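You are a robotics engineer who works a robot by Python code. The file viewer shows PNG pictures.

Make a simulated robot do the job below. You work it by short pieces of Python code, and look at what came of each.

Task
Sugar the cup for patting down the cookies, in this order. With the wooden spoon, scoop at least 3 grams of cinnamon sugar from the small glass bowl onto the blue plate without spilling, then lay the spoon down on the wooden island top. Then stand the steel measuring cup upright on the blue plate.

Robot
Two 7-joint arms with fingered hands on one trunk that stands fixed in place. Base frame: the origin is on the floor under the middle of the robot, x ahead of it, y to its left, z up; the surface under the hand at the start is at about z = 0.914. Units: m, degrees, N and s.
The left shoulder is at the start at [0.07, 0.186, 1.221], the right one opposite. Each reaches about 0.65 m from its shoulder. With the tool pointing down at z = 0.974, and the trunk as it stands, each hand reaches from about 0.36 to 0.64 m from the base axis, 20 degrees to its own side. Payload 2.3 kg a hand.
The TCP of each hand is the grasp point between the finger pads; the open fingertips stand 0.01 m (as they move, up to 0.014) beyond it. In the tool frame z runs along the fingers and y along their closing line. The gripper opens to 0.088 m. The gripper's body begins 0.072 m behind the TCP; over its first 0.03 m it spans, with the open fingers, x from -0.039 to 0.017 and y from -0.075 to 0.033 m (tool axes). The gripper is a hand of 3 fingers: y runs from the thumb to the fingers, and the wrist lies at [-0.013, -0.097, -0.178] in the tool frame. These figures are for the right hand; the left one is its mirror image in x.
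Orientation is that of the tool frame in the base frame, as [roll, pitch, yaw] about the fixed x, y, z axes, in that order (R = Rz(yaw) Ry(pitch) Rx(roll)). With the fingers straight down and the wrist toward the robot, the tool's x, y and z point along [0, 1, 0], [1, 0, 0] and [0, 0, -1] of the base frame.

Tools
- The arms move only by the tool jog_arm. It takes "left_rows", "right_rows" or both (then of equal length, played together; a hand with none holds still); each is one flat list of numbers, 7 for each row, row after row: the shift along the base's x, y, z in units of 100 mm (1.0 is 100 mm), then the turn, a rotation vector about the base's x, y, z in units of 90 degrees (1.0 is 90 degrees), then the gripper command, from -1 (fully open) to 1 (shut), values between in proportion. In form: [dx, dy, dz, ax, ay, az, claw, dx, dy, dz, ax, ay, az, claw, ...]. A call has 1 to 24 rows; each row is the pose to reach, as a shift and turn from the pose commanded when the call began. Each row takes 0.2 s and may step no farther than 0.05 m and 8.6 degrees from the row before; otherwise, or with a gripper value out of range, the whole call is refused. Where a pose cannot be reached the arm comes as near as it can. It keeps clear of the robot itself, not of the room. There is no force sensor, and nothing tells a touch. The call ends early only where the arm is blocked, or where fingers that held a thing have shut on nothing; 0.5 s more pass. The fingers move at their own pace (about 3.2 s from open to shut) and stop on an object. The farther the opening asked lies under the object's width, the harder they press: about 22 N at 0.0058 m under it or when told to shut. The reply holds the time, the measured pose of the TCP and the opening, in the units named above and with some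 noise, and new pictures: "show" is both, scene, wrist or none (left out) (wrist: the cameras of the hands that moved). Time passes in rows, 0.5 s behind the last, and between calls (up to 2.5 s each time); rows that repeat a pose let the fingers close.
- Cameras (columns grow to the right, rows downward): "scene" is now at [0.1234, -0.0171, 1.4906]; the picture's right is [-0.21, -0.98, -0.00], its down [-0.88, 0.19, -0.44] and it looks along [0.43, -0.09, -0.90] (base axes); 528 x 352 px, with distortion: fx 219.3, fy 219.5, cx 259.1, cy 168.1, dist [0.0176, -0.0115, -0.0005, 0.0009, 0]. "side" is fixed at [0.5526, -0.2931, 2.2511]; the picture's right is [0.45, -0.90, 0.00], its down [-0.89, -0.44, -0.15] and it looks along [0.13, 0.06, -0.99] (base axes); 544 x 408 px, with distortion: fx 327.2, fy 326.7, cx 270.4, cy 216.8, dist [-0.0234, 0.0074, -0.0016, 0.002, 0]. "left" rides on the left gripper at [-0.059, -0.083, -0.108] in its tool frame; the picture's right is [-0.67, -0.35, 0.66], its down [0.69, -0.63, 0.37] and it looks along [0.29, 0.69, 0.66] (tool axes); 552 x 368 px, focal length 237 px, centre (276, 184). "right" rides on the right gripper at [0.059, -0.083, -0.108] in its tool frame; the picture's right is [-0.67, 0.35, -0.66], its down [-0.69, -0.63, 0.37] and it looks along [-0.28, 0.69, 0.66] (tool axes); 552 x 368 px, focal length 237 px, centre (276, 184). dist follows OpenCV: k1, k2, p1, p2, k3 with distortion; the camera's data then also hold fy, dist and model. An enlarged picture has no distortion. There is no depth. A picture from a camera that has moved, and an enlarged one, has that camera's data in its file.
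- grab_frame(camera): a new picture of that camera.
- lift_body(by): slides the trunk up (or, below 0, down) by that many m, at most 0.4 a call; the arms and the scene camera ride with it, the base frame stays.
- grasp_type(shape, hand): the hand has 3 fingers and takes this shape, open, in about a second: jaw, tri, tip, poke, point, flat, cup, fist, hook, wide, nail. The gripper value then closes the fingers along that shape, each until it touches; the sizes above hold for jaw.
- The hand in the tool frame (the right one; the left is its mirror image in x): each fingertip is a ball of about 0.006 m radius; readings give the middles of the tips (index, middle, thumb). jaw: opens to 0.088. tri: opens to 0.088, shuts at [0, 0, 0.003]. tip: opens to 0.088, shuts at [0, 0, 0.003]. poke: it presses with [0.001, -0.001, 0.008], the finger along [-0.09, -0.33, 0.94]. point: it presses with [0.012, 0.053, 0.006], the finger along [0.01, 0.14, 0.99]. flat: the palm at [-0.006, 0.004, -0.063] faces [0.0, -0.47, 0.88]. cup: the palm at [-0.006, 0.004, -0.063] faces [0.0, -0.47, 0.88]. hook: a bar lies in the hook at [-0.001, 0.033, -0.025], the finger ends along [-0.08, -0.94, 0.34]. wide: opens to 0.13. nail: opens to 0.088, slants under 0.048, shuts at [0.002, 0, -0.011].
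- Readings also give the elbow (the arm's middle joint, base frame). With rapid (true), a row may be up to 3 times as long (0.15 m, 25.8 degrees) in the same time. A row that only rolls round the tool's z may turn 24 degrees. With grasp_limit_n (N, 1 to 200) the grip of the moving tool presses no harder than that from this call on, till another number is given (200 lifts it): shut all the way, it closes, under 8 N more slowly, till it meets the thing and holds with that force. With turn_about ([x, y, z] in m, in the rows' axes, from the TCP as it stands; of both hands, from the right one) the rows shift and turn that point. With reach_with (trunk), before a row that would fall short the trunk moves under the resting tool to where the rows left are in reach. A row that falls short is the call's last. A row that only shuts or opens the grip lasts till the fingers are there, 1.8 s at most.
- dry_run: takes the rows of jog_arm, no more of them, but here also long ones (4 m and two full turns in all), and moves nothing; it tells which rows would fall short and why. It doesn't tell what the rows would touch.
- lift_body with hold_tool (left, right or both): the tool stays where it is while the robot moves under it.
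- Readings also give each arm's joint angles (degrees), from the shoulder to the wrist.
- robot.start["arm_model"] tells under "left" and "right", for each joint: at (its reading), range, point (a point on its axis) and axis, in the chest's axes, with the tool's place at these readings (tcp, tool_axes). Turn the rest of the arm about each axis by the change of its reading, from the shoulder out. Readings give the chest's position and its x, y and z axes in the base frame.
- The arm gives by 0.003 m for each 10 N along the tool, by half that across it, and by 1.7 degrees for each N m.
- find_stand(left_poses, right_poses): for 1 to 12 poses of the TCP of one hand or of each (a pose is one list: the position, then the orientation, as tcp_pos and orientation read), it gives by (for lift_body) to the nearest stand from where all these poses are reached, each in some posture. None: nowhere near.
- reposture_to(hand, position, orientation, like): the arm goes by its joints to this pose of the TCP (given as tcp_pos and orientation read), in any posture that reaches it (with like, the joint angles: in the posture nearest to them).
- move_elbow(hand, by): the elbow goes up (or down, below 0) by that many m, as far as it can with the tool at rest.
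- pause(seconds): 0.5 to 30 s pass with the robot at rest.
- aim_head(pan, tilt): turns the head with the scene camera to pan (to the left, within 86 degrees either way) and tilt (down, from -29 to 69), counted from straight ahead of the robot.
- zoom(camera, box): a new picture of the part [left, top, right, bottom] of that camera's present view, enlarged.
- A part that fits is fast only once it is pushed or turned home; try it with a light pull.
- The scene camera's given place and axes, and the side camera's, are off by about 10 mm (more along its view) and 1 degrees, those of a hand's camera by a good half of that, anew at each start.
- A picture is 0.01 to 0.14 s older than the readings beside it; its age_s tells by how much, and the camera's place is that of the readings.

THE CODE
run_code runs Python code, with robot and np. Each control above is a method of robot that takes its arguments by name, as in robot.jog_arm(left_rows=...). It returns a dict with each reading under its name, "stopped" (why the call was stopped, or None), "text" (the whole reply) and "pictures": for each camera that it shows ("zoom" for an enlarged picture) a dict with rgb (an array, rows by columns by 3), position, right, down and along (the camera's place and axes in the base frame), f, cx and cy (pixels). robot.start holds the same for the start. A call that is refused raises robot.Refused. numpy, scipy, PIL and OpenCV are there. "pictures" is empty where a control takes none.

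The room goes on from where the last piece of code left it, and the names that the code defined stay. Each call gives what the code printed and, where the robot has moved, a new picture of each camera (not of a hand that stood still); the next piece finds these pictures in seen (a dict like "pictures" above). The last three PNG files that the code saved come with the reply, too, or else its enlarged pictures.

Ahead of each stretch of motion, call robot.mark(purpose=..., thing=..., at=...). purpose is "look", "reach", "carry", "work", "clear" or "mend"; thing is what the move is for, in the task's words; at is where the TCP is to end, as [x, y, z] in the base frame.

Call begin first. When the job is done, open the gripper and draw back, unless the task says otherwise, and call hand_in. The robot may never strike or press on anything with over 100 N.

Request:
begin()

```text
The code runs in /workdir/runs/start0.
time_s: 0.0
left_tcp_pos: [0.439, 0.0637, 1.178]
left_orientation: [180.0, 0.0, 89.9]
left_opening: 0.0877
left_shape: jaw
left_fingertips: [[-0.0048, 0.049, 0.0017], [0.0086, 0.0496, 0.0027], [-0.0001, -0.0501, 0.0012]]
left_joint angles: [156.2, 7.8, 35.9, 99.9, -57.7, -42.0, 62.8]
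left_elbow: [0.1802, 0.204, 1.4266]
right_tcp_pos: [0.3925, -0.2309, 1.1592]
right_orientation: [-179.9, -0.1, 89.9]
right_opening: 0.0877
right_shape: jaw
right_fingertips: [[0.0043, 0.0497, 0.0018], [-0.009, 0.0499, 0.004], [0.0002, -0.0505, 0.0011]]
right_joint angles: [170.6, 50.5, 22.3, 121.4, -80.4, -51.0, 51.5]
right_elbow: [0.114, -0.3572, 1.3699]
trunk travel left (down, up): [-0.779, 0.061]
chest position: [0.0046, -0.0017, 1.2208]
chest axes: [[1.0, -0.0004, -0.0039], [0.0004, 1.0, 0.0016], [0.0039, -0.0016, 1.0]]
head pan, tilt: [-12.2, 63.6]
at 0 s; pictures: scene, right, left, side
```

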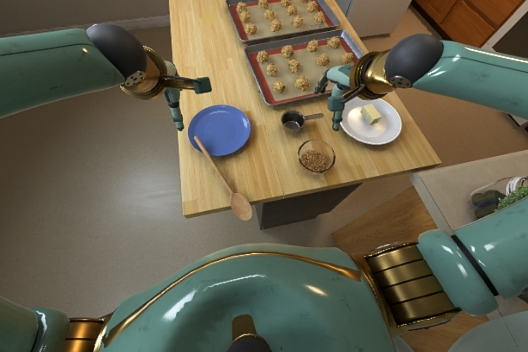

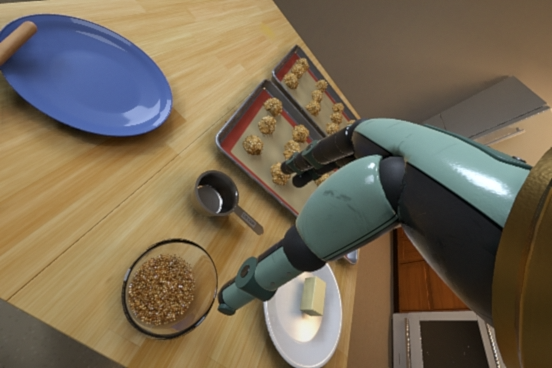

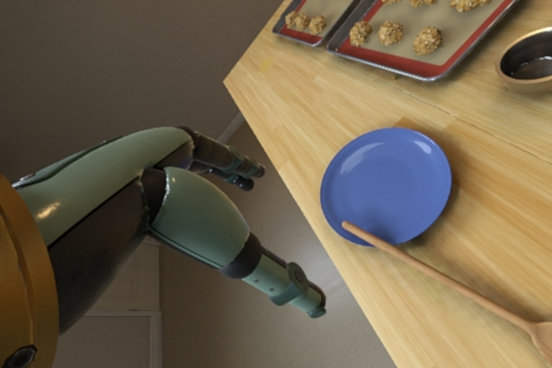

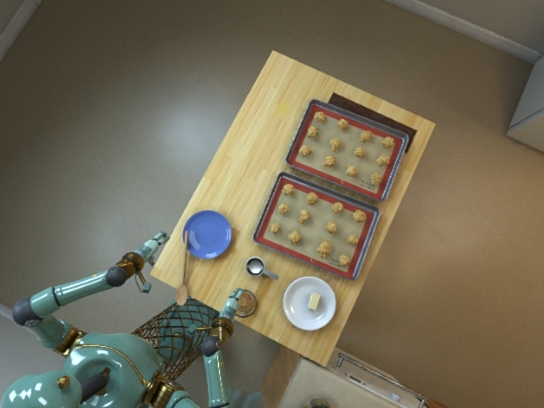

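```python
from PIL import Image
import cv2, json
print(robot.start.keys())
print(robot.start['arm_model'])
for k,p in robot.start['pictures'].items():
    print(k,{a:(b if a!='rgb' else b.shape) for a,b in p.items()})
z1=robot.zoom(camera='scene',box=[170,90,290,230])
z2=robot.zoom(camera='scene',box=[270,95,350,185])
z3=robot.zoom(camera='side',box=[160,200,290,330])
for z in (z1,z2,z3): print({a:(b if a!='rgb' else b.shape) for a,b in z['pictures']['zoom'].items()})
```

```text
dict_keys(['stopped', 'text', 'time_s', 'left_tcp_pos', 'left_orientation', 'left_opening', 'left_shape', 'left_fingertips', 'left_joint angles', 'left_elbow', 'right_tcp_pos', 'right_orientation', 'right_opening', 'right_shape', 'right_fingertips', 'right_joint angles', 'right_elbow', 'trunk travel left (down, up)', 'chest position', 'chest axes', 'head pan, tilt', 'pictures', 'arm_model'])
{'left': {'at': [156.17, 7.8, 35.94, 99.9, -57.73, -41.97, 62.8], 'range': [[-66.0, 170.0], [-23.0, 147.0], [-147.0, 147.0], [2.0, 144.0], [-164.0, 164.0], [-115.0, 115.0], [-172.0, 172.0]], 'point': [[0.0652, 0.1342, -0.0002], [0.0652, 0.1879, -0.0003], [0.0924, 0.1973, 0.062], [0.1738, 0.2059, 0.2016], [0.2328, 0.1664, 0.194], [0.3324, 0.0807, 0.1362], [0.3659, 0.0805, 0.0925]], 'axis': [[0.0, -1.0, 0.0016], [-0.9163, 0.0007, 0.4004], [-0.3967, -0.1372, -0.9076], [0.4938, 0.8016, -0.337], [-0.6941, 0.5968, 0.4026], [-0.7066, -0.4577, -0.5397], [-0.6083, 0.0031, 0.7937]], 'slides': [False, False, False, False, False, False, False], 'tcp': [0.4307, 0.0674, -0.0408], 'tool_axes': [[0.0014, 1.0, -0.0028], [1.0, -0.0013, 0.0081], [0.0081, -0.0028, -1.0]]}, 'right': {'at': [170.59, 50.5, 22.34, 121.38, -80.43, -51.03, 51.49], 'range': [[-66.0, 170.0], [-23.0, 147.0], [-147.0, 147.0], [2.0, 144.0], [-164.0, 164.0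], [-115.0, 115.0], [-172.0, 172.0]], 'point': [[0.0652, -0.1302, 0.0002], [0.0652, -0.184, 0.0003], [0.0722, -0.2369, 0.0435], [0.1105, -0.3547, 0.1475], [0.1759, -0.3259, 0.1476], [0.286, -0.2386, 0.1179], [0.3193, -0.2386, 0.0742]], 'axis': [[0.0, -1.0, 0.0016], [0.9872, -0.0003, -0.1596], [0.1015, -0.7706, 0.6291], [-0.2613, 0.5895, 0.7643], [0.7667, 0.6079, -0.2067], [0.6218, -0.6225, 0.4752], [0.6067, -0.0009, -0.7949]], 'slides': [False, False, False, False, False, False, False], 'tcp': [0.3839, -0.2261, -0.0594], 'tool_axes': [[0.0005, 1.0, -0.0008], [1.0, -0.0005, 0.0061], [0.0061, -0.0008, -1.0]]}}
scene {'position': array([ 0.1234, -0.0171,  1.4906]), 'right': array([-2.125e-01, -9.772e-01, -8.000e-04]), 'down': array([-0.8769,  0.191 , -0.4412]), 'along': array([ 0.4312, -0.0931, -0.8974]), 'f': 219.3, 'cx': 259.1, 'cy': 168.1, 'fy': 219.5, 'dist': array([ 0.0176, -0.0115, -0.0005,  0.0009,  0.    ]), 'model': 'radial', 'age_s': 0.134, 'rgb': (352, 528, 3)}
right {'position': array([ 0.3104, -0.1709,  1.2664]), 'right': array([ 0.3481, -0.6721,  0.6535]), 'down': array([-0.6302, -0.6838, -0.3677]), 'along': array([ 0.6939, -0.2839, -0.6616]), 'f': 237.1, 'cx': 276.0, 'cy': 184.0, 'age_s': 0.114, 'rgb': (368, 552, 3)}
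left {'position': array([0.3563, 0.0046, 1.2856]), 'right': array([-0.3498, -0.6697, -0.6551]), 'down': array([-0.6291,  0.6861, -0.3655]), 'along': array([ 0.6942,  0.2843, -0.6612]), 'f': 237.1, 'cx': 276.0, 'cy': 184.0, 'age_s': 0.133, 'rgb': (368, 552, 3)}
side {'position': array([ 0.5526, -0.2931,  2.2511]), 'right': array([ 0.445 , -0.8955,  0.    ]), 'down': array([-0.8859, -0.4403, -0.1458]), 'along': array([ 0.1306,  0.0649, -0.9893]), 'f': 327.2, 'cx': 270.4, 'cy': 216.8, 'fy': 326.7, 'dist': array([-0.0234,  0.0074, -0.0016,  0.002 ,  0.    ]), 'model': 'radial', 'age_s': 0.118, 'rgb': (408, 544, 3)}
{'position': array([ 0.1234, -0.0171,  1.4906]), 'right': array([-2.125e-01, -9.772e-01, -8.000e-04]), 'down': array([-0.8769,  0.191 , -0.4412]), 'along': array([ 0.4312, -0.0931, -0.8974]), 'f': 556.2, 'cx': 337.5, 'cy': 197.3, 'age_s': 0.134, 'rgb': (354, 528, 3)}
{'position': array([ 0.1234, -0.0171,  1.4906]), 'right': array([-2.125e-01, -9.772e-01, -8.000e-04]), 'down': array([-0.8769,  0.191 , -0.4412]), 'along': array([ 0.4312, -0.0931, -0.8974]), 'f': 866.1, 'cx': 63.6, 'cy': 287.5, 'age_s': 0.134, 'rgb': (354, 528, 3)}
{'position': array([ 0.5526, -0.2931,  2.2511]), 'right': array([ 0.445 , -0.8955,  0.    ]), 'down': array([-0.8859, -0.4403, -0.1458]), 'along': array([ 0.1306,  0.0649, -0.9893]), 'f': 1021.5, 'cx': 415.2, 'cy': 52.5, 'age_s': 0.118, 'rgb': (410, 544, 3)}
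at 0 s; pictures: 002_zoom.png, 003_zoom.png, 004_zoom.png
```

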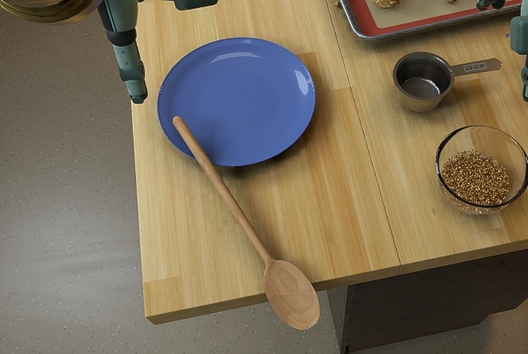

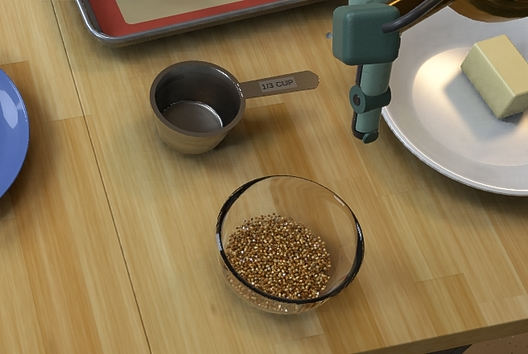

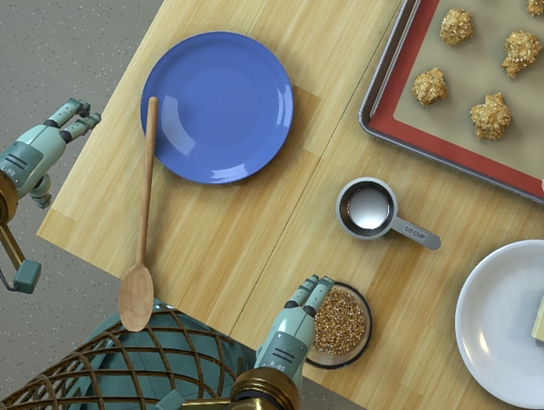

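```python
Z={}
def zm(name,cam,box,scale=2):
    r=robot.zoom(camera=cam,box=box); p=r['pictures']['zoom']; Z[name]=p
    im=Image.fromarray(p['rgb']); im=im.resize((im.width*scale,im.height*scale),Image.LANCZOS); im.save(name+'.png'); return p
Z['s1']=z1['pictures']['zoom'];Z['s2']=z2['pictures']['zoom'];Z['t1']=z3['pictures']['zoom']
def ray(p,u,v):
    if 'dist' in p:
        K=np.array([[p['f'],0,p['cx']],[0,p['fy'],p['cy']],[0,0,1]])
        x,y=cv2.undistortPoints(np.array([[[u,v]]],float),K,p['dist'])[0,0]
    else:
        x=(u-p['cx'])/p['f'];y=(v-p['cy'])/p['f']
    d=p['along']+x*p['right']+y*p['down']
    return np.array(p['position']),d/np.linalg.norm(d)
def onz(p,u,v,z):
    o,d=ray(p,u,v);return o+d*(z-o[2])/d[2]
def tri(*obs):
    A=np.zeros((3,3));b=np.zeros(3);rs=[ray(*o) for o in obs]
    for o,d in rs:
        M=np.eye(3)-np.outer(d,d);A+=M;b+=M@o
    X=np.linalg.solve(A,b)
    return X,[round(np.linalg.norm(np.cross(X-o,d)),4) for o,d in rs]
def proj(p,X):
    X=np.atleast_2d(X)-p['position']
    x=X@p['right']/(X@p['along']);y=X@p['down']/(X@p['along'])
    if 'dist' in p:
        k1,k2,p1,p2,k3=p['dist'];r2=x*x+y*y;s=1+k1*r2+k2*r2*r2
        x,y=x*s+2*p1*x*y+p2*(r2+2*x*x),y*s+p1*(r2+2*y*y)+2*p2*x*y
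    return np.c_[p['cx']+p['f']*x,p['cy']+p.get('fy',p['f'])*y]
np.set_printoptions(precision=4,suppress=True,linewidth=150)
zm('l1','left',[310,110,552,368]);zm('r1','right',[100,150,290,350]);zm('r2','right',[0,0,200,150])
```

```text
at 0 s; pictures: l1.png, r1.png, r2.png
```

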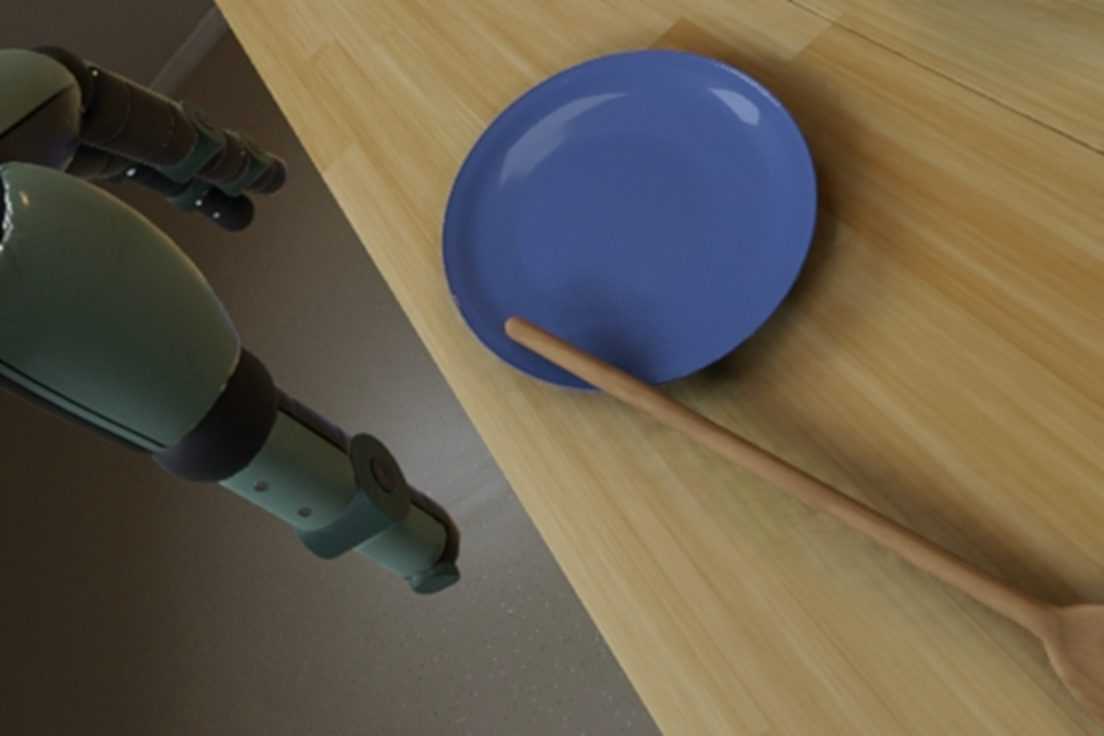

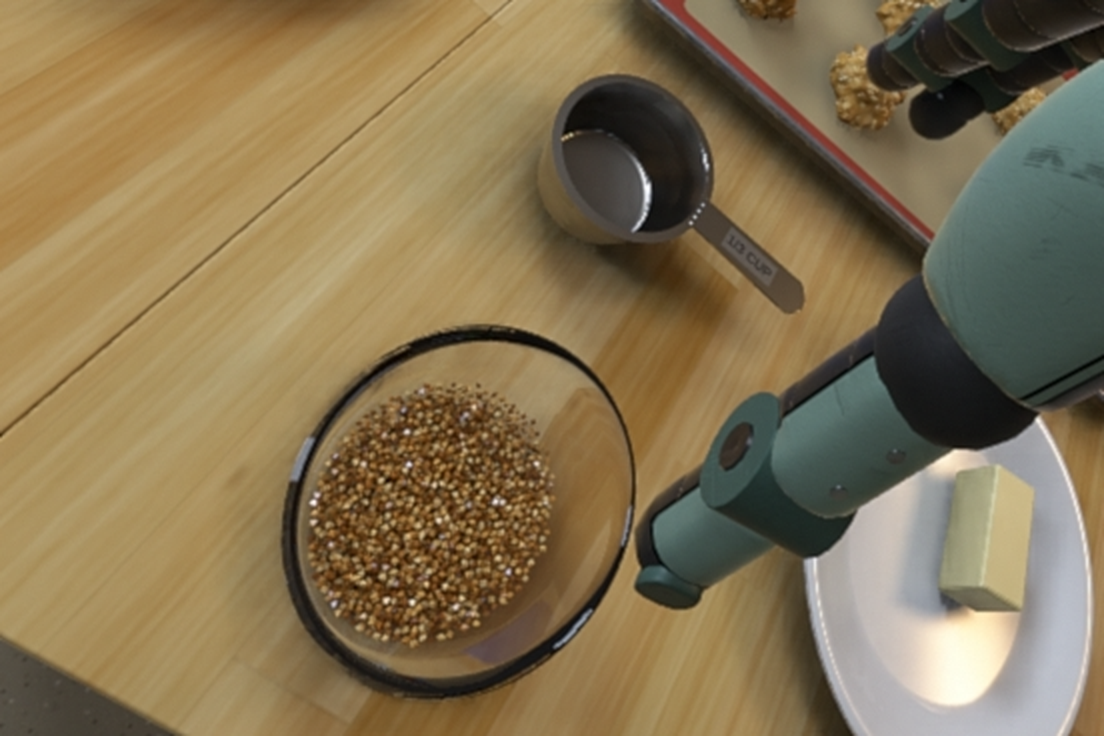

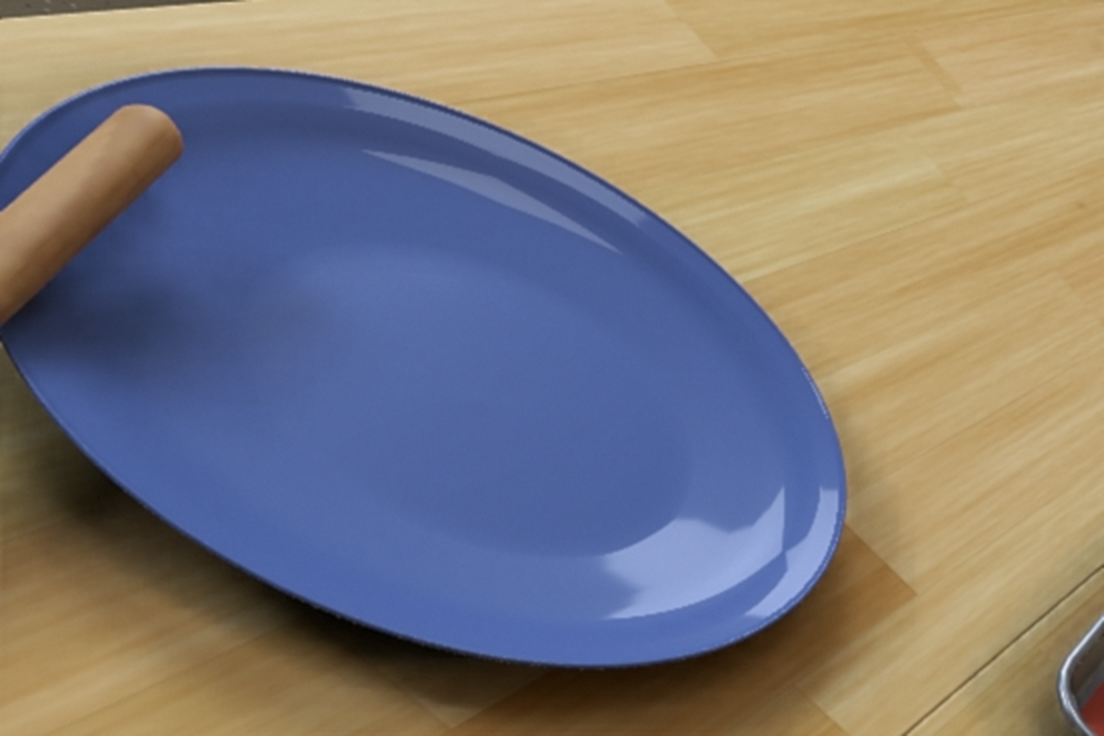

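```python
zm('s3','scene',[215,180,270,225]);zm('s4','scene',[290,133,345,180]);zm('t2','side',[160,225,215,312])
```

```text
at 0 s; pictures: s3.png, s4.png, t2.png
```

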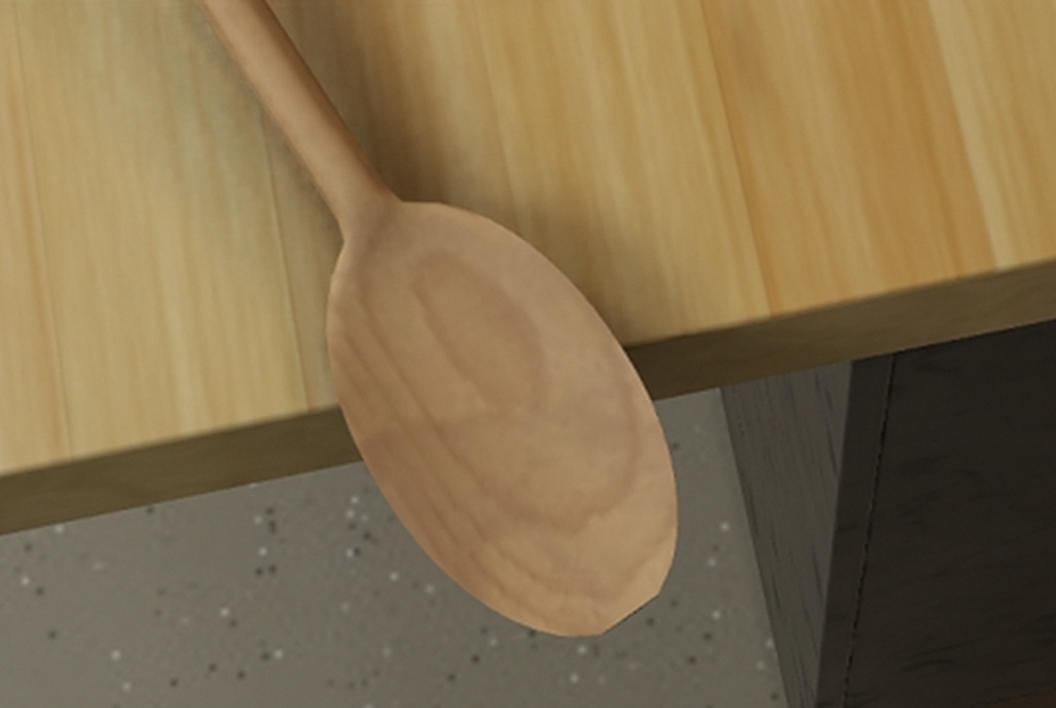

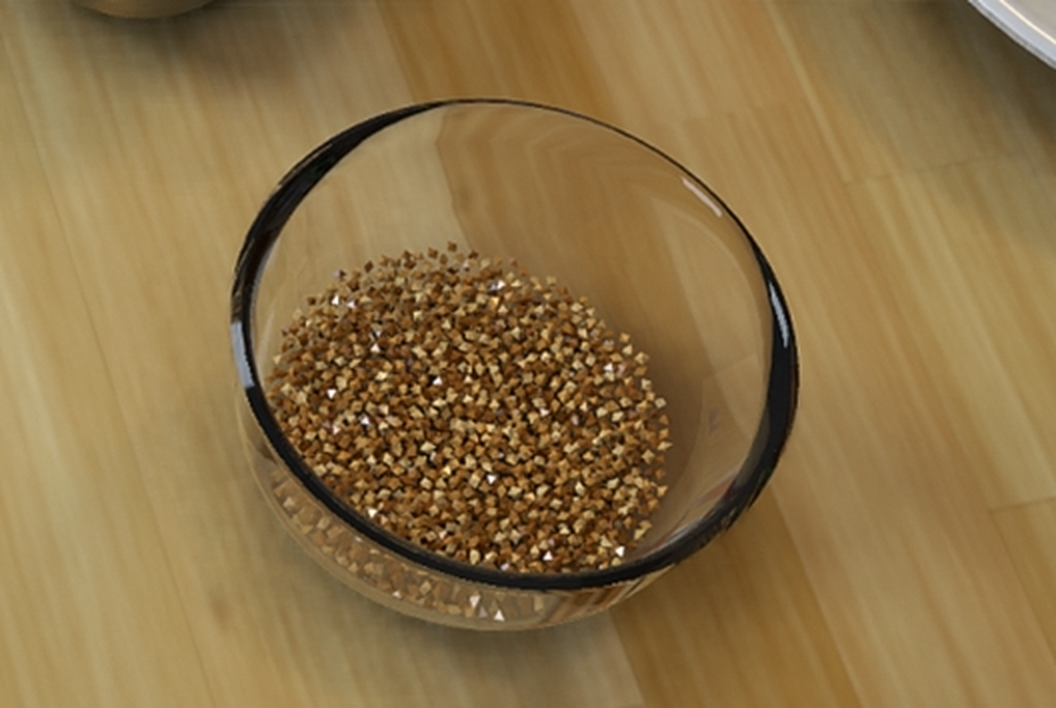

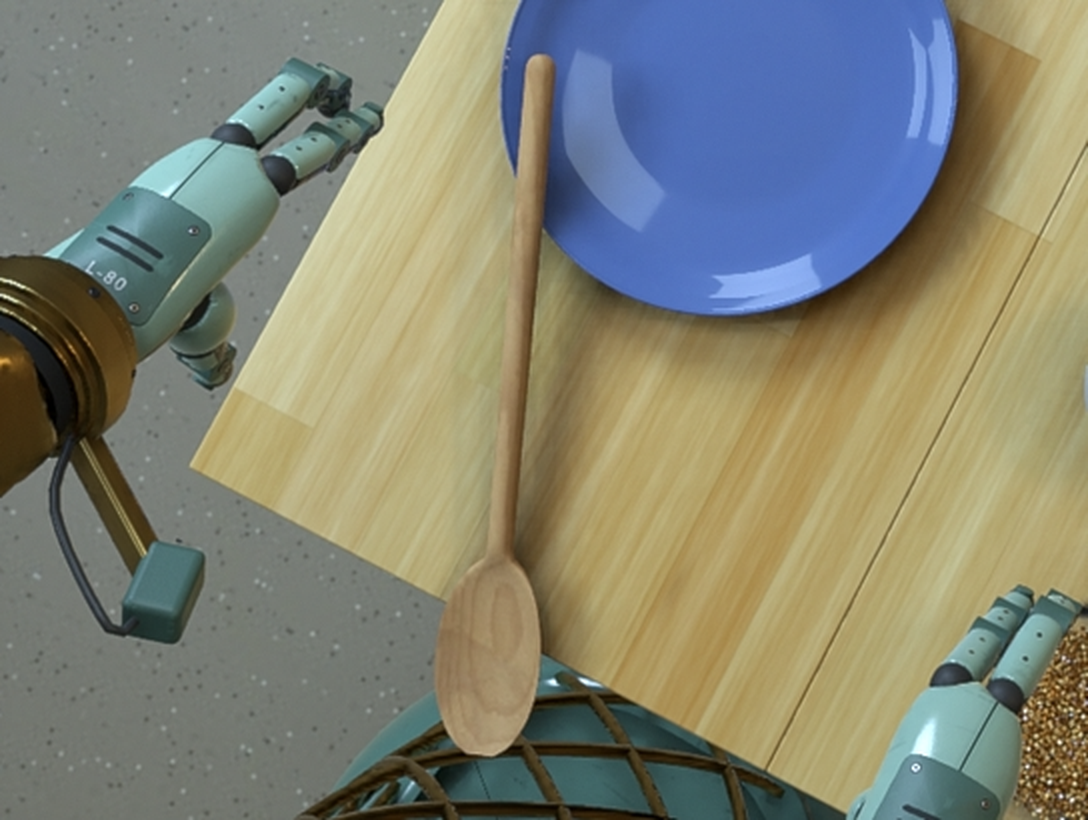

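```python
for n in ('s1','s2','t1'):
    im=Image.fromarray(Z[n]['rgb']); im.resize((im.width*2,im.height*2),Image.LANCZOS).save(n+'.png')
```

```text
at 0 s; pictures: s1.png, s2.png, t1.png
```

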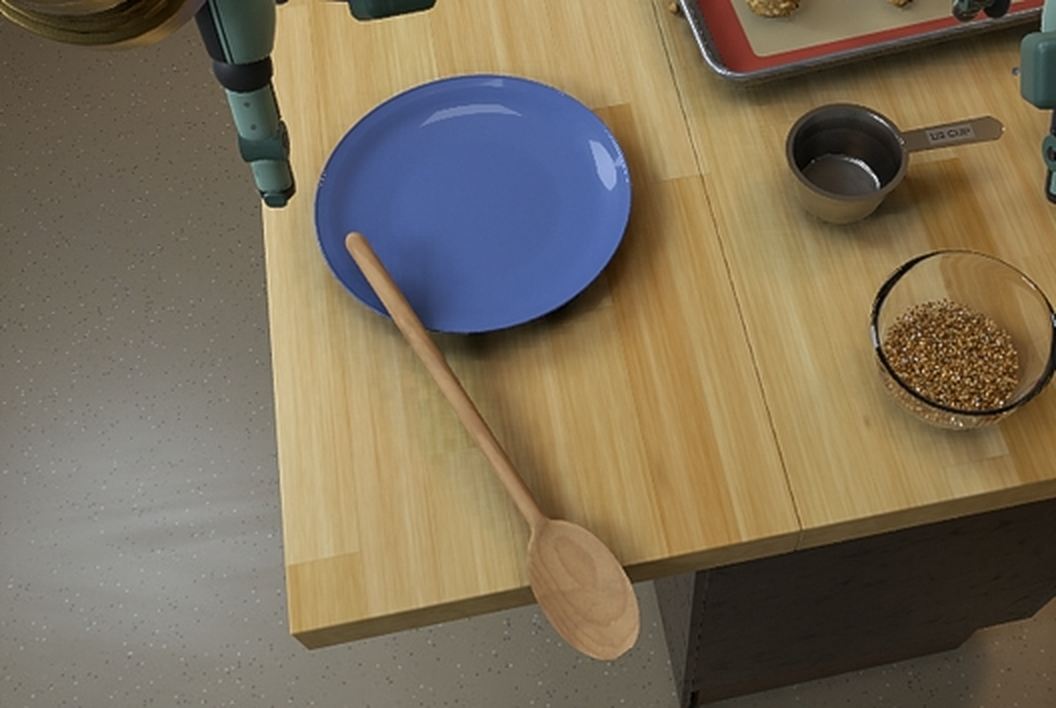

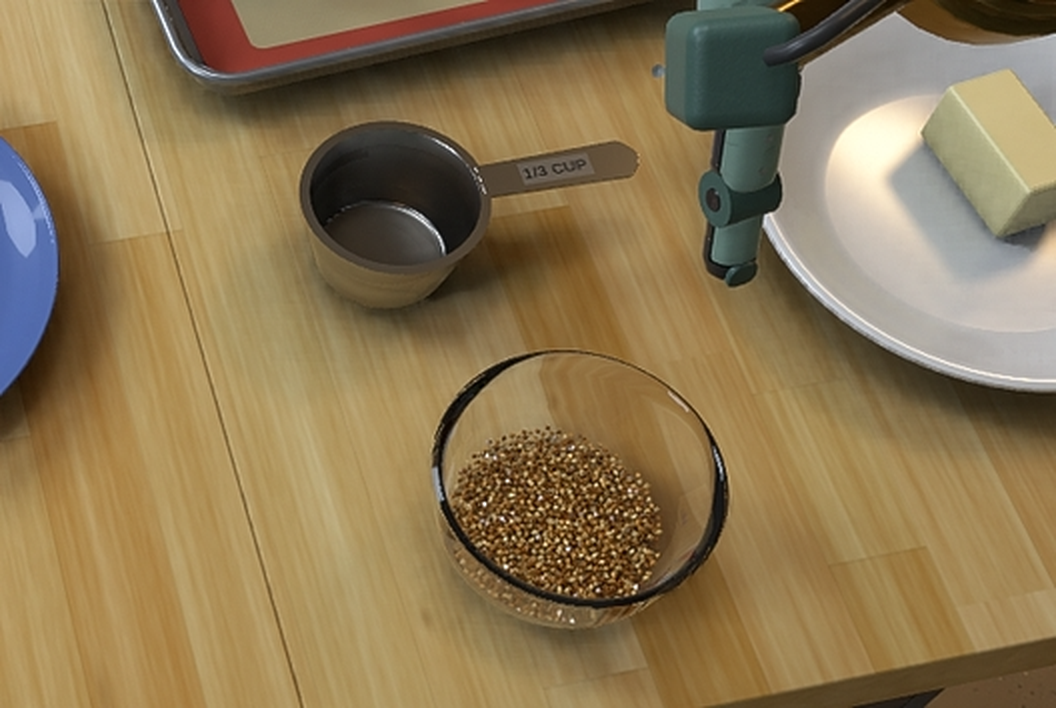

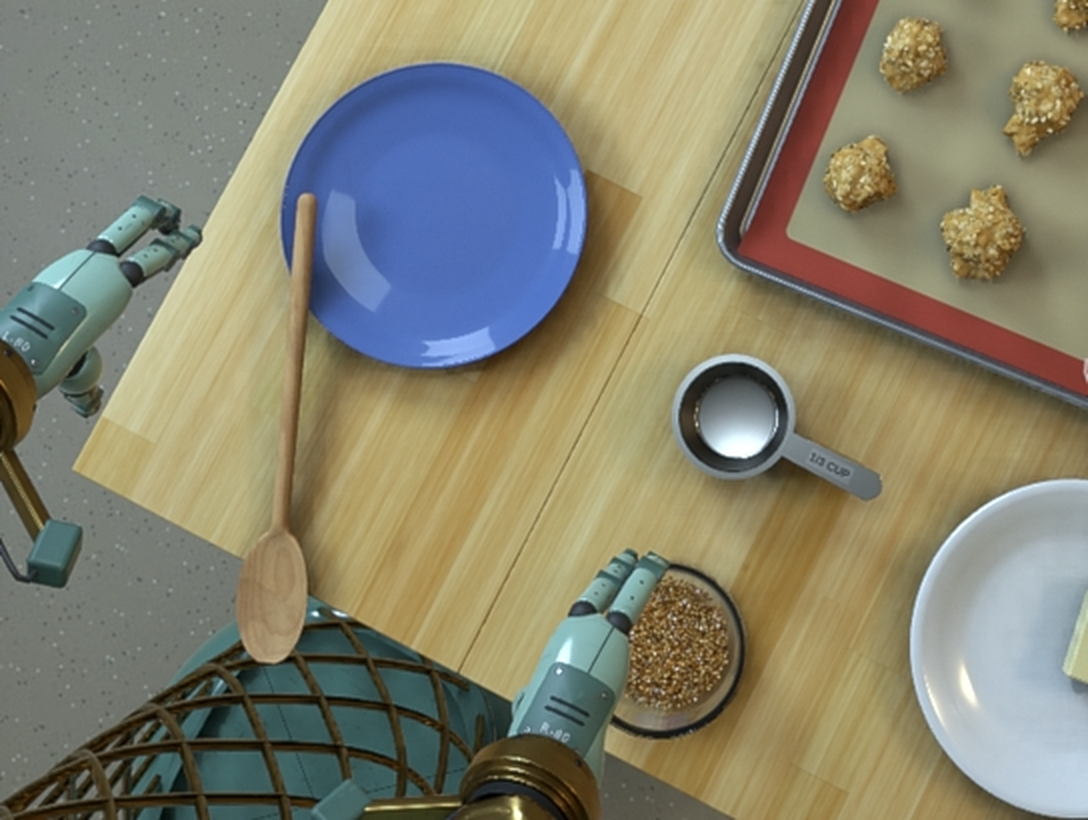

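```python
from scipy.optimize import least_squares
from scipy.spatial.transform import Rotation as Rot
camof={'s':'scene','t':'side','l':'left','r':'right'}
obs={
'A':[('s1',629,103),('s2',57,121),('t1',641,196),('t2',1040,57),('l1',685,17),('r2',915,594)],
'B':[('s1',697,176),('s2',168,231),('t1',642,315),('t2',1038,236),('l1',834,22),('r1',492,17)],
'C':[('s1',291,634),('t1',73,468),('t2',191,465)],
'D':[('s1',801,530),('t1',459,671),('t2',767,769)],
'E':[('s1',358,552),('t1',152,443),('t2',312,427)],
'F':[('s2',927,546),('t1',848,792)],
'g':[('s1',1004,127),('s2',639,158),('t1',880,490),('r1',798,308)],
'h':[('s1',355,241),('t1',307,203),('t2',540,68),('l1',517,329),('r2',148,136)],
'i':[('s1',540,524),('t1',280,532),('t2',500,558),('l1',1048,620),('s3',372,217)],
'j':[('s1',622,654),('s3',632,615),('t1',271,662),('t2',486,755)],
}
cams=['scene','side','left','right']
def corr(p,c):
    R=Rot.from_rotvec(c[3:]).as_matrix();q=dict(p)
    q['position']=p['position']+c[:3]
    for k in('right','down','along'):q[k]=R@p[k]
    return q
px=lambda u:(u+0.5)/2-0.5
names=list(obs)
X0=np.array([tri(*[(Z[n],px(u),px(v)) for n,u,v in obs[k]])[0] for k in names])
print(dict(zip(names,X0.round(4).tolist())))
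def res(x):
    C=dict(zip(cams,x[:24].reshape(4,6)));X=x[24:].reshape(-1,3);r=[]
    for k,P in zip(names,X):
        for n,u,v in obs[k]:
            r+=list((proj(corr(Z[n],C[camof[n[0]]]),P)[0]-[px(u),px(v)])/1.0)
        if k.isupper(): r.append((P[2]-0.914)/0.001)
    for c in cams:
        s=1 if c in('scene','side') else .55
        r+=list(C[c][:3]/(0.007*s))+list(C[c][3:]/(np.radians(.7)*s))
    return np.array(r)
sol=least_squares(res,np.r_[np.zeros(24),X0.ravel()])
CC=dict(zip(cams,sol.x[:24].reshape(4,6)));PX=dict(zip(names,sol.x[24:].reshape(-1,3)))
print(sol.cost)
for c in cams:print(c,CC[c][:3],np.degrees(CC[c][3:]))
for k in names:print(k,PX[k])
```

```text
{'A': [0.6248, -0.1066, 0.9105], 'B': [0.5571, -0.141, 0.9095], 'C': [0.302, 0.1312, 0.9242], 'D': [0.3006, -0.1458, 0.9002], 'E': [0.3388, 0.0941, 0.9212], 'F': [0.3493, -0.4005, 0.8878], 'g': [0.5305, -0.3287, 0.9353], 'h': [0.5209, 0.0729, 0.9553], 'i': [0.3327, -0.001, 0.9227], 'j': [0.2549, -0.032, 0.9128]}
13.531364261970648
scene [-0.002  -0.0062  0.0127] [-0.4893 -0.2631  0.086 ]
side [ 0.0016  0.0032 -0.0048] [ 0.562  -0.4717  0.0271]
left [-0.0011  0.0007 -0.0012] [ 0.2064  0.1469 -0.0501]
right [0.0012 0.0002 0.0005] [ 0.0404 -0.1666 -0.1528]
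A [ 0.6322 -0.1052  0.9138]
B [ 0.5636 -0.1398  0.9142]
C [0.3126 0.1421 0.9137]
D [ 0.3117 -0.14    0.9139]
E [0.3501 0.1034 0.9141]
F [ 0.3565 -0.3927  0.9141]
g [ 0.5322 -0.3279  0.9514]
h [0.5312 0.0806 0.9483]
i [0.3399 0.001  0.9265]
j [ 0.264  -0.0304  0.9153]
at 0 s; pictures: none, as the robot has not moved
```

```python
def cam(n): return corr(Z[n],CC[camof[n[0]]])
def fitcirc(pts,x0,fixz=None):
    def r(x):
        out=[]
        for n,L in pts.items():
            for u,v in L:
                P=onz(cam(n),px(u),px(v),x[2] if fixz is None else fixz);out.append(np.hypot(*(P[:2]-x[:2]))-x[3])
        return np.array(out)
    s=least_squares(r,x0);return s.x,np.abs(s.fun).max(),s.fun.std()
plate={'s1':[(315,215),(480,74),(632,190),(470,333),(360,118),(590,108),(590,280)],
't1':[(281,215),(435,62),(588,215),(435,368),(325,108),(543,108),(543,323)],
'l1':[(443,240),(660,50),(817,200),(590,390),(520,98),(770,92),(750,333),(490,348)],
'r2':[(230,67),(846,500),(580,668),(540,145),(250,573),(750,293),(60,420),(60,104)]}
print('plate',fitcirc(plate,[.56,0,.93,.1]))
bowl={'s4':[(232,320),(480,98),(799,370),(550,589),(300,165),(700,175),(740,518),(330,510)],
'r1':[(282,530),(480,324),(636,490),(430,698),(360,380),(590,375),(570,642),(315,645)],
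't1':[(747,650),(660,739),(690,567),(725,594),(722,712),(615,726)]}
print('bowl rim',fitcirc(bowl,[.38,-.22,.96,.055]))
sug={'s4':[(270,390),(440,248),(668,440),(320,295),(570,290),(645,355),(645,535)],
'r1':[(308,530),(450,384),(553,500),(420,644),(350,430),(520,410),(510,595),(335,610)],
't1':[(730,650),(665,711),(680,580),(712,600),(710,692)]}
print('sugar',fitcirc(sug,[.38,-.22,.93,.04]))
cup={'s2':[(299,190),(390,121),(491,200),(400,274),(330,140),(460,145),(465,250),(330,248)],
'r1':[(552,140),(615,74),(714,175),(645,243),(575,88),(680,103),(580,207)],
't1':[(672,416),(734,354),(796,416),(734,479),(690,372),(778,372),(690,460)]}
print('cup rim',fitcirc(cup,[.52,-.22,.95,.04]))
cupb={'s2':[(325,222),(380,201),(420,211),(445,245),(350,205)],
'r1':[(565,135),(600,130),(635,155),(651,195),(640,230)],
't1':[(696,416),(737,376),(779,416),(737,459)]}
print('cup bottom in',fitcirc(cupb,[.52,-.22,.92,.025]))
# spoon widths
for n,a,b,z in [('t2',(436,660),(541,665),.922),('s3',(345,410),(620,330),.922),('t2',(523,100),(553,100),.947),('t2',(512,240),(541,242),.94),('t2',(500,400),(525,402),.934),('t2',(491,520),(514,522),.928)]:
    A=onz(cam(n),px(a[0]),px(a[1]),z);B=onz(cam(n),px(b[0]),px(b[1]),z);print(n,(A+B)/2,np.linalg.norm(A-B))
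zm('l2','left',[470,290,552,368]);zm('r3','right',[115,230,225,345]);zm('t3','side',[168,278,198,310])
```

```text
plate (array([0.5612, 0.0074, 0.9356, 0.0989]), np.float64(0.002047277043031148), np.float64(0.0007442430053412768))
bowl rim (array([ 0.3876, -0.2495,  0.9694,  0.0526]), np.float64(0.0014877021933108886), np.float64(0.000609324613615126))
sugar (array([ 0.3881, -0.2496,  0.9325,  0.0398]), np.float64(0.0013278168433223936), np.float64(0.0007154997703774733))
cup rim (array([ 0.533 , -0.2251,  0.9537,  0.0383]), np.float64(0.001434367493813156), np.float64(0.000635988698853862))
cup bottom in (array([ 0.5327, -0.2255,  0.917 ,  0.027 ]), np.float64(0.0013076232285605185), np.float64(0.000734529614121123))
t2 [ 0.2991 -0.0146  0.922 ] 0.044714830700575685
s3 [ 0.3097 -0.0133  0.922 ] 0.04937636088624039
t2 [0.519  0.0748 0.947 ] 0.012859254684102326
t2 [0.4636 0.0521 0.94  ] 0.012471583493826028
t2 [0.401  0.0262 0.934 ] 0.010725893660356573
t2 [0.3543 0.0072 0.928 ] 0.009860733754446531
at 0 s; pictures: l2.png, r3.png, t3.png
```

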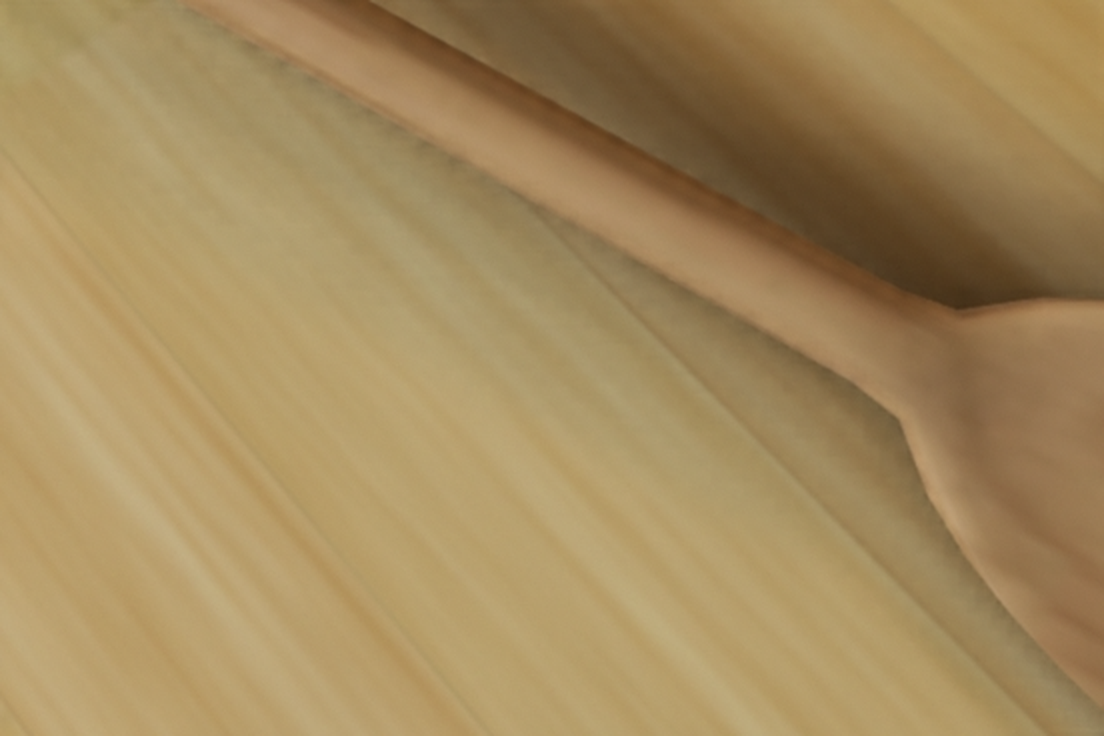

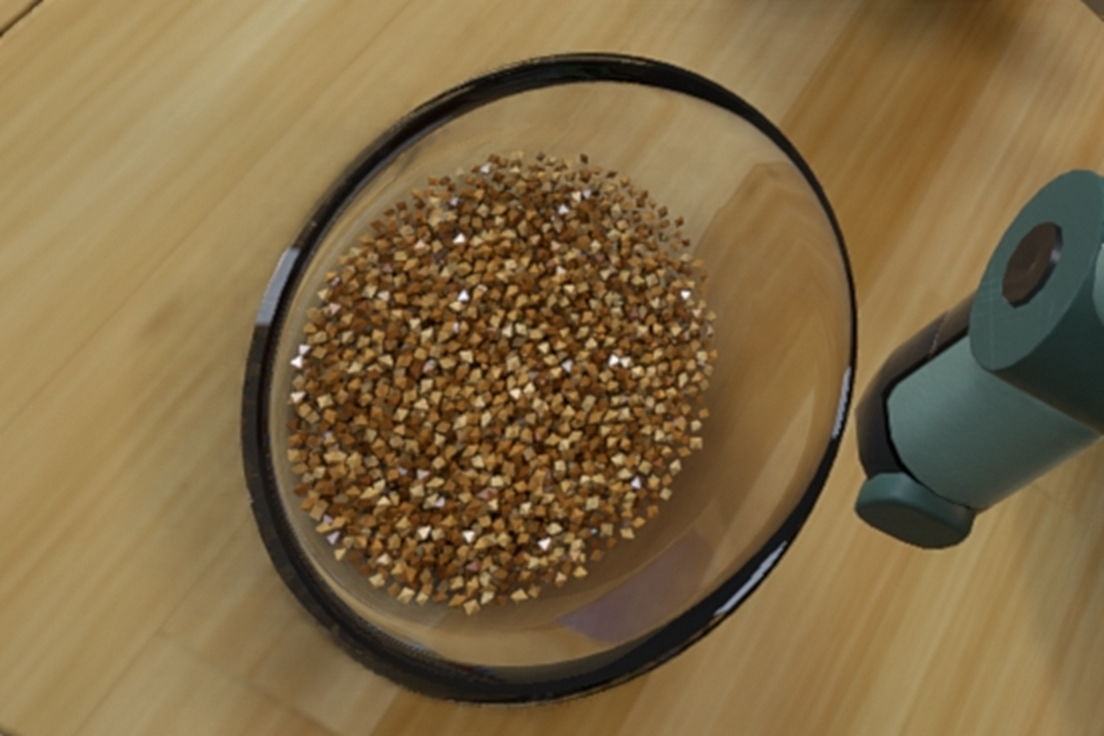

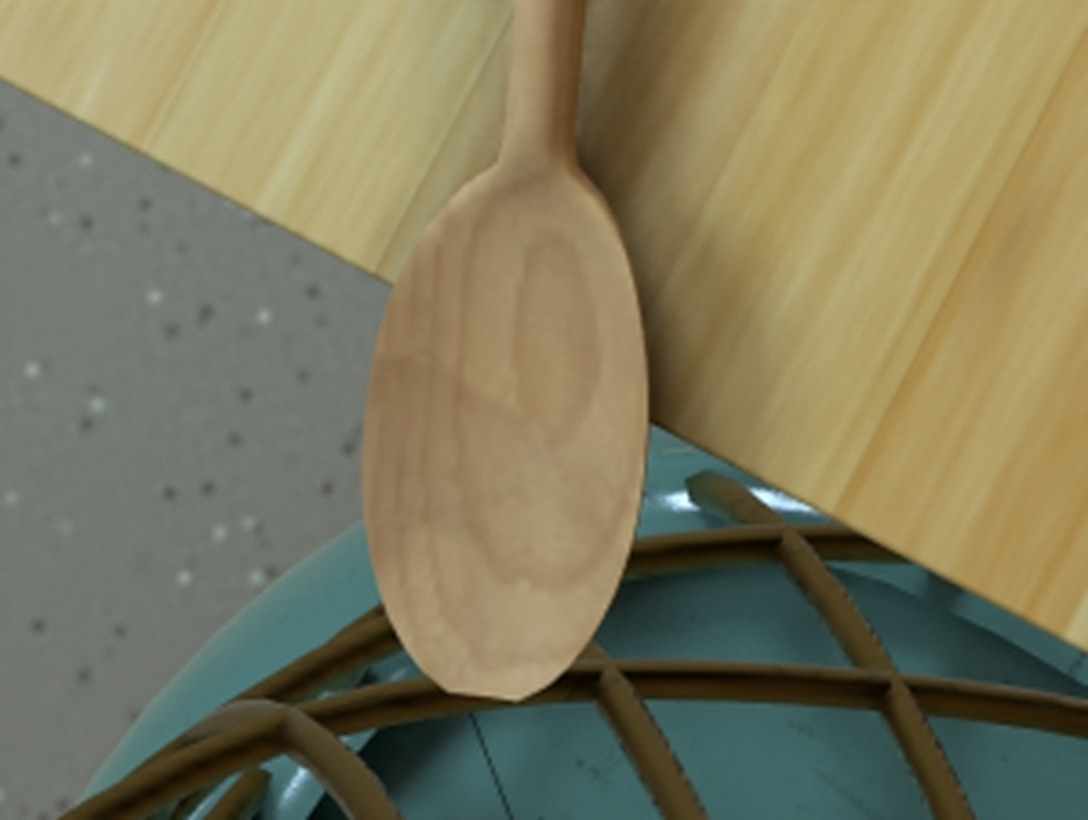

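```python
def Rsp(psi,th,phi=0):
    ps,t=np.radians([psi,th])
    x=np.array([np.cos(t)*np.cos(ps),np.cos(t)*np.sin(ps),-np.sin(t)]);y=np.array([np.sin(ps),-np.cos(ps),0])
    return np.c_[x,y,np.cross(x,y)]@Rot.from_euler('x',phi,degrees=True).as_matrix()
def Rof(r,h='right'): return Rot.from_euler('xyz',r[h+'_orientation'],degrees=True).as_matrix()
cmd={'p':np.array(robot.start['right_tcp_pos']),'R':Rof(robot.start),'g':-1}
gv=lambda w:float(np.clip(1-2*w/0.088,-1,1))
def rows(poses):
    out=[]
    for p,R,g in poses:
        out+=list((np.array(p)-cmd['p'])*10)+list(Rot.from_matrix(R@cmd['R'].T).as_rotvec()/(np.pi/2))+[g]
    return [float(v) for v in out]
def steps(poses):
    P=[cmd['p']]+[p for p,_,_ in poses];Rs=[cmd['R']]+[R for _,R,_ in poses]
    return max(np.linalg.norm(np.array(a)-b) for a,b in zip(P[1:],P)),max(np.degrees(Rot.from_matrix(a@b.T).magnitude()) for a,b in zip(Rs[1:],Rs))
def go(poses,**kw):
    global last
    r=robot.jog_arm(right_rows=rows(poses),**kw);last=r
    if r['stopped'] is None: cmd.update(p=np.array(poses[-1][0]),R=poses[-1][1],g=poses[-1][2])
    else: cmd.update(p=np.array(r['right_tcp_pos']),R=Rof(r),g=poses[-1][2])
    print('\n'.join(l for l in r['text'].split('\n') if not l.startswith('left')))
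    print('stopped',r['stopped'],'err',np.array(r['right_tcp_pos'])-poses[-1][0],np.degrees(Rot.from_matrix(Rof(r)@poses[-1][1].T).as_rotvec()))
    return r
ax=(PX['i']-PX['h']);ax/=np.linalg.norm(ax)
psi0=np.degrees(np.arctan2(ax[1],ax[0]))%360;th0=np.degrees(-np.arcsin(ax[2]));G=PX['i']-0.066*ax
print(psi0,th0,G)
B=np.array([0.3878,-0.2495]);PL=np.array([0.5612,0.0074])
def bytip(tip,psi,th,phi=0,L=np.array([0.148,0,0])):
    R=Rsp(psi,th,phi);return (np.array(tip)-R@L,R,1)
seq=[(G+[0,0,.05],Rsp(psi0,th0),0),(G,Rsp(psi0,th0),0),(G+[0,0,.06],Rsp(psi0,th0),1),
 (np.array([.40,-.2,1.06]),Rsp(140,20),1),
 bytip([*(B+[0,-.02]),0.99],90,55),bytip([*(B+[0,-.02]),0.921],90,60),bytip([*(B+[0,.03]),0.924],90,36),bytip([*(B+[0,.04]),0.96],90,12),bytip([*(B+[0,.04]),1.0],90,0),
 bytip([.56,.04,.98],90,0),bytip([.56,.04,.94],90,10),bytip([.56,.03,.935],90,40,-45),bytip([.363,.104,.93],110,0)]
print(robot.dry_run(right_rows=rows(seq))['text'])
for p,R,g in seq: print(p,p+R@[-.013,-.097,-.178],p+R@[.059,-.083,-.108])
```

```text
202.57583786758917 6.0036586045421805 [0.4005 0.0262 0.9334]
every row is in reach
right fingertips at the last pose, as now bent (base frame): [[0.457, -0.011, 0.928], [0.463, -0.024, 0.927], [0.366, -0.05, 0.929]]
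[0.4005 0.0262 0.9834] [ 0.4325 -0.0656  1.1618] [ 0.3677 -0.0773  1.0847]
[0.4005 0.0262 0.9334] [ 0.4325 -0.0656  1.1118] [ 0.3677 -0.0773  1.0347]
[0.4005 0.0262 0.9934] [ 0.4325 -0.0656  1.1718] [ 0.3677 -0.0773  1.0947]
[ 0.4  -0.2   1.06] [ 0.3004 -0.243   1.2317] [ 0.2759 -0.2042  1.1413]
[ 0.3878 -0.3544  1.1112] [ 0.2908 -0.216   1.224 ] [ 0.3048 -0.2321  1.1249]
[ 0.3878 -0.3435  1.0492] [ 0.2908 -0.1958  1.1494] [ 0.3048 -0.2205  1.0521]
[ 0.3878 -0.3392  1.011 ] [ 0.2908 -0.2451  1.1626] [ 0.3048 -0.228   1.0637]
[ 0.3878 -0.3543  0.9908] [ 0.2908 -0.33    1.1676] [ 0.3048 -0.2741  1.0841]
[ 0.3878 -0.3575  1.    ] [ 0.2908 -0.3705  1.178 ] [ 0.3048 -0.2985  1.108 ]
[ 0.56  -0.108  0.98 ] [ 0.463 -0.121  1.158] [ 0.477 -0.049  1.088]
[ 0.56   -0.1058  0.9657] [ 0.463  -0.0876  1.1433] [ 0.477  -0.0289  1.0618]
[ 0.56   -0.0834  1.0301] [ 0.3655 -0.0565  1.0824] [ 0.4249 -0.0268  1.0057]
[ 0.4136 -0.0351  0.93  ] [ 0.3269 -0.0805  1.108 ] [ 0.3154 -0.008   1.038 ]
at 0 s; pictures: scene, side
```

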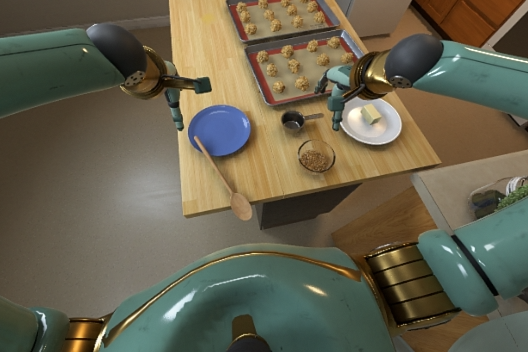

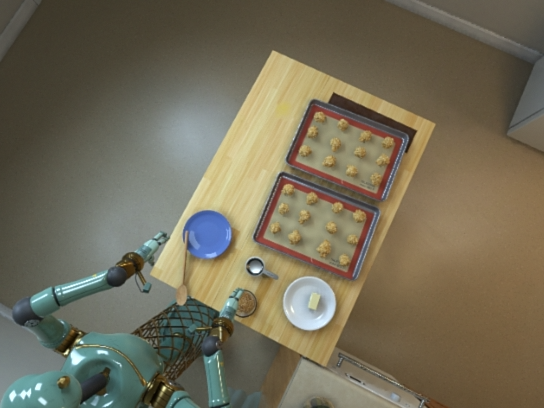

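```python
from scipy.spatial.transform import Slerp
sm=lambda t:t*t*(3-2*t)
def bez(Ps,t):
    Ps=[np.array(p,float) for p in Ps]
    while len(Ps)>1:Ps=[a+(b-a)*t for a,b in zip(Ps,Ps[1:])]
    return Ps[0]
def path(p1,R1,g1,n,via=(),start=None):
    p0,R0,g0=start if start else (cmd['p'],cmd['R'],cmd['g'])
    sl=Slerp([0,1],Rot.from_matrix([R0,R1]));out=[]
    for i in range(1,n+1):
        s=sm(i/n);out.append((bez([p0,*via,p1],s),sl(s).as_matrix(),g0+(g1-g0)*s))
    return out
P=path(G+[0,0,.04],Rsp(psi0,th0),gv(.04),22,via=[[.385,-.09,1.02]])
print(steps(P))
robot.mark(purpose='reach',thing='wooden spoon',at=G.tolist())
r=go(P)
zm('r4','right',[0,0,330,300]);zm('l3','left',[380,200,552,368]);zm('s5','scene',[190,150,270,225])
```

```text
(np.float64(0.02223282727211436), np.float64(7.668988244480258))
time_s: 5.7
right_tcp_pos: [0.3985, 0.0271, 0.973]
right_orientation: [179.9, 6.2, -157.4]
right_opening: 0.0408
right_shape: jaw
right_fingertips: [[0.0048, 0.0254, 0.003], [-0.0089, 0.0258, 0.0026], [0.0007, -0.0268, 0.003]]
right_joint angles: [88.5, 14.9, 74.2, 72.8, -52.1, -51.7, -73.7]
right_elbow: [0.2951, -0.2252, 1.2091]
right joints allow a turn about the tool's z of: [30.0, -40.0]
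trunk travel left (down, up): [-0.779, 0.061]
chest position: [0.0056, -0.0006, 1.222]
chest axes: [[1.0, 0.0, -0.0052], [0.0, 1.0, 0.0001], [0.0052, -0.0001, 1.0]]
head pan, tilt: [-12.2, 63.6]
stopped None err [-0.002   0.0009 -0.0004] [ 0.1672 -0.1431  0.0348]
at 6 s; pictures: scene, right, side, r4.png, l3.png, s5.png
```

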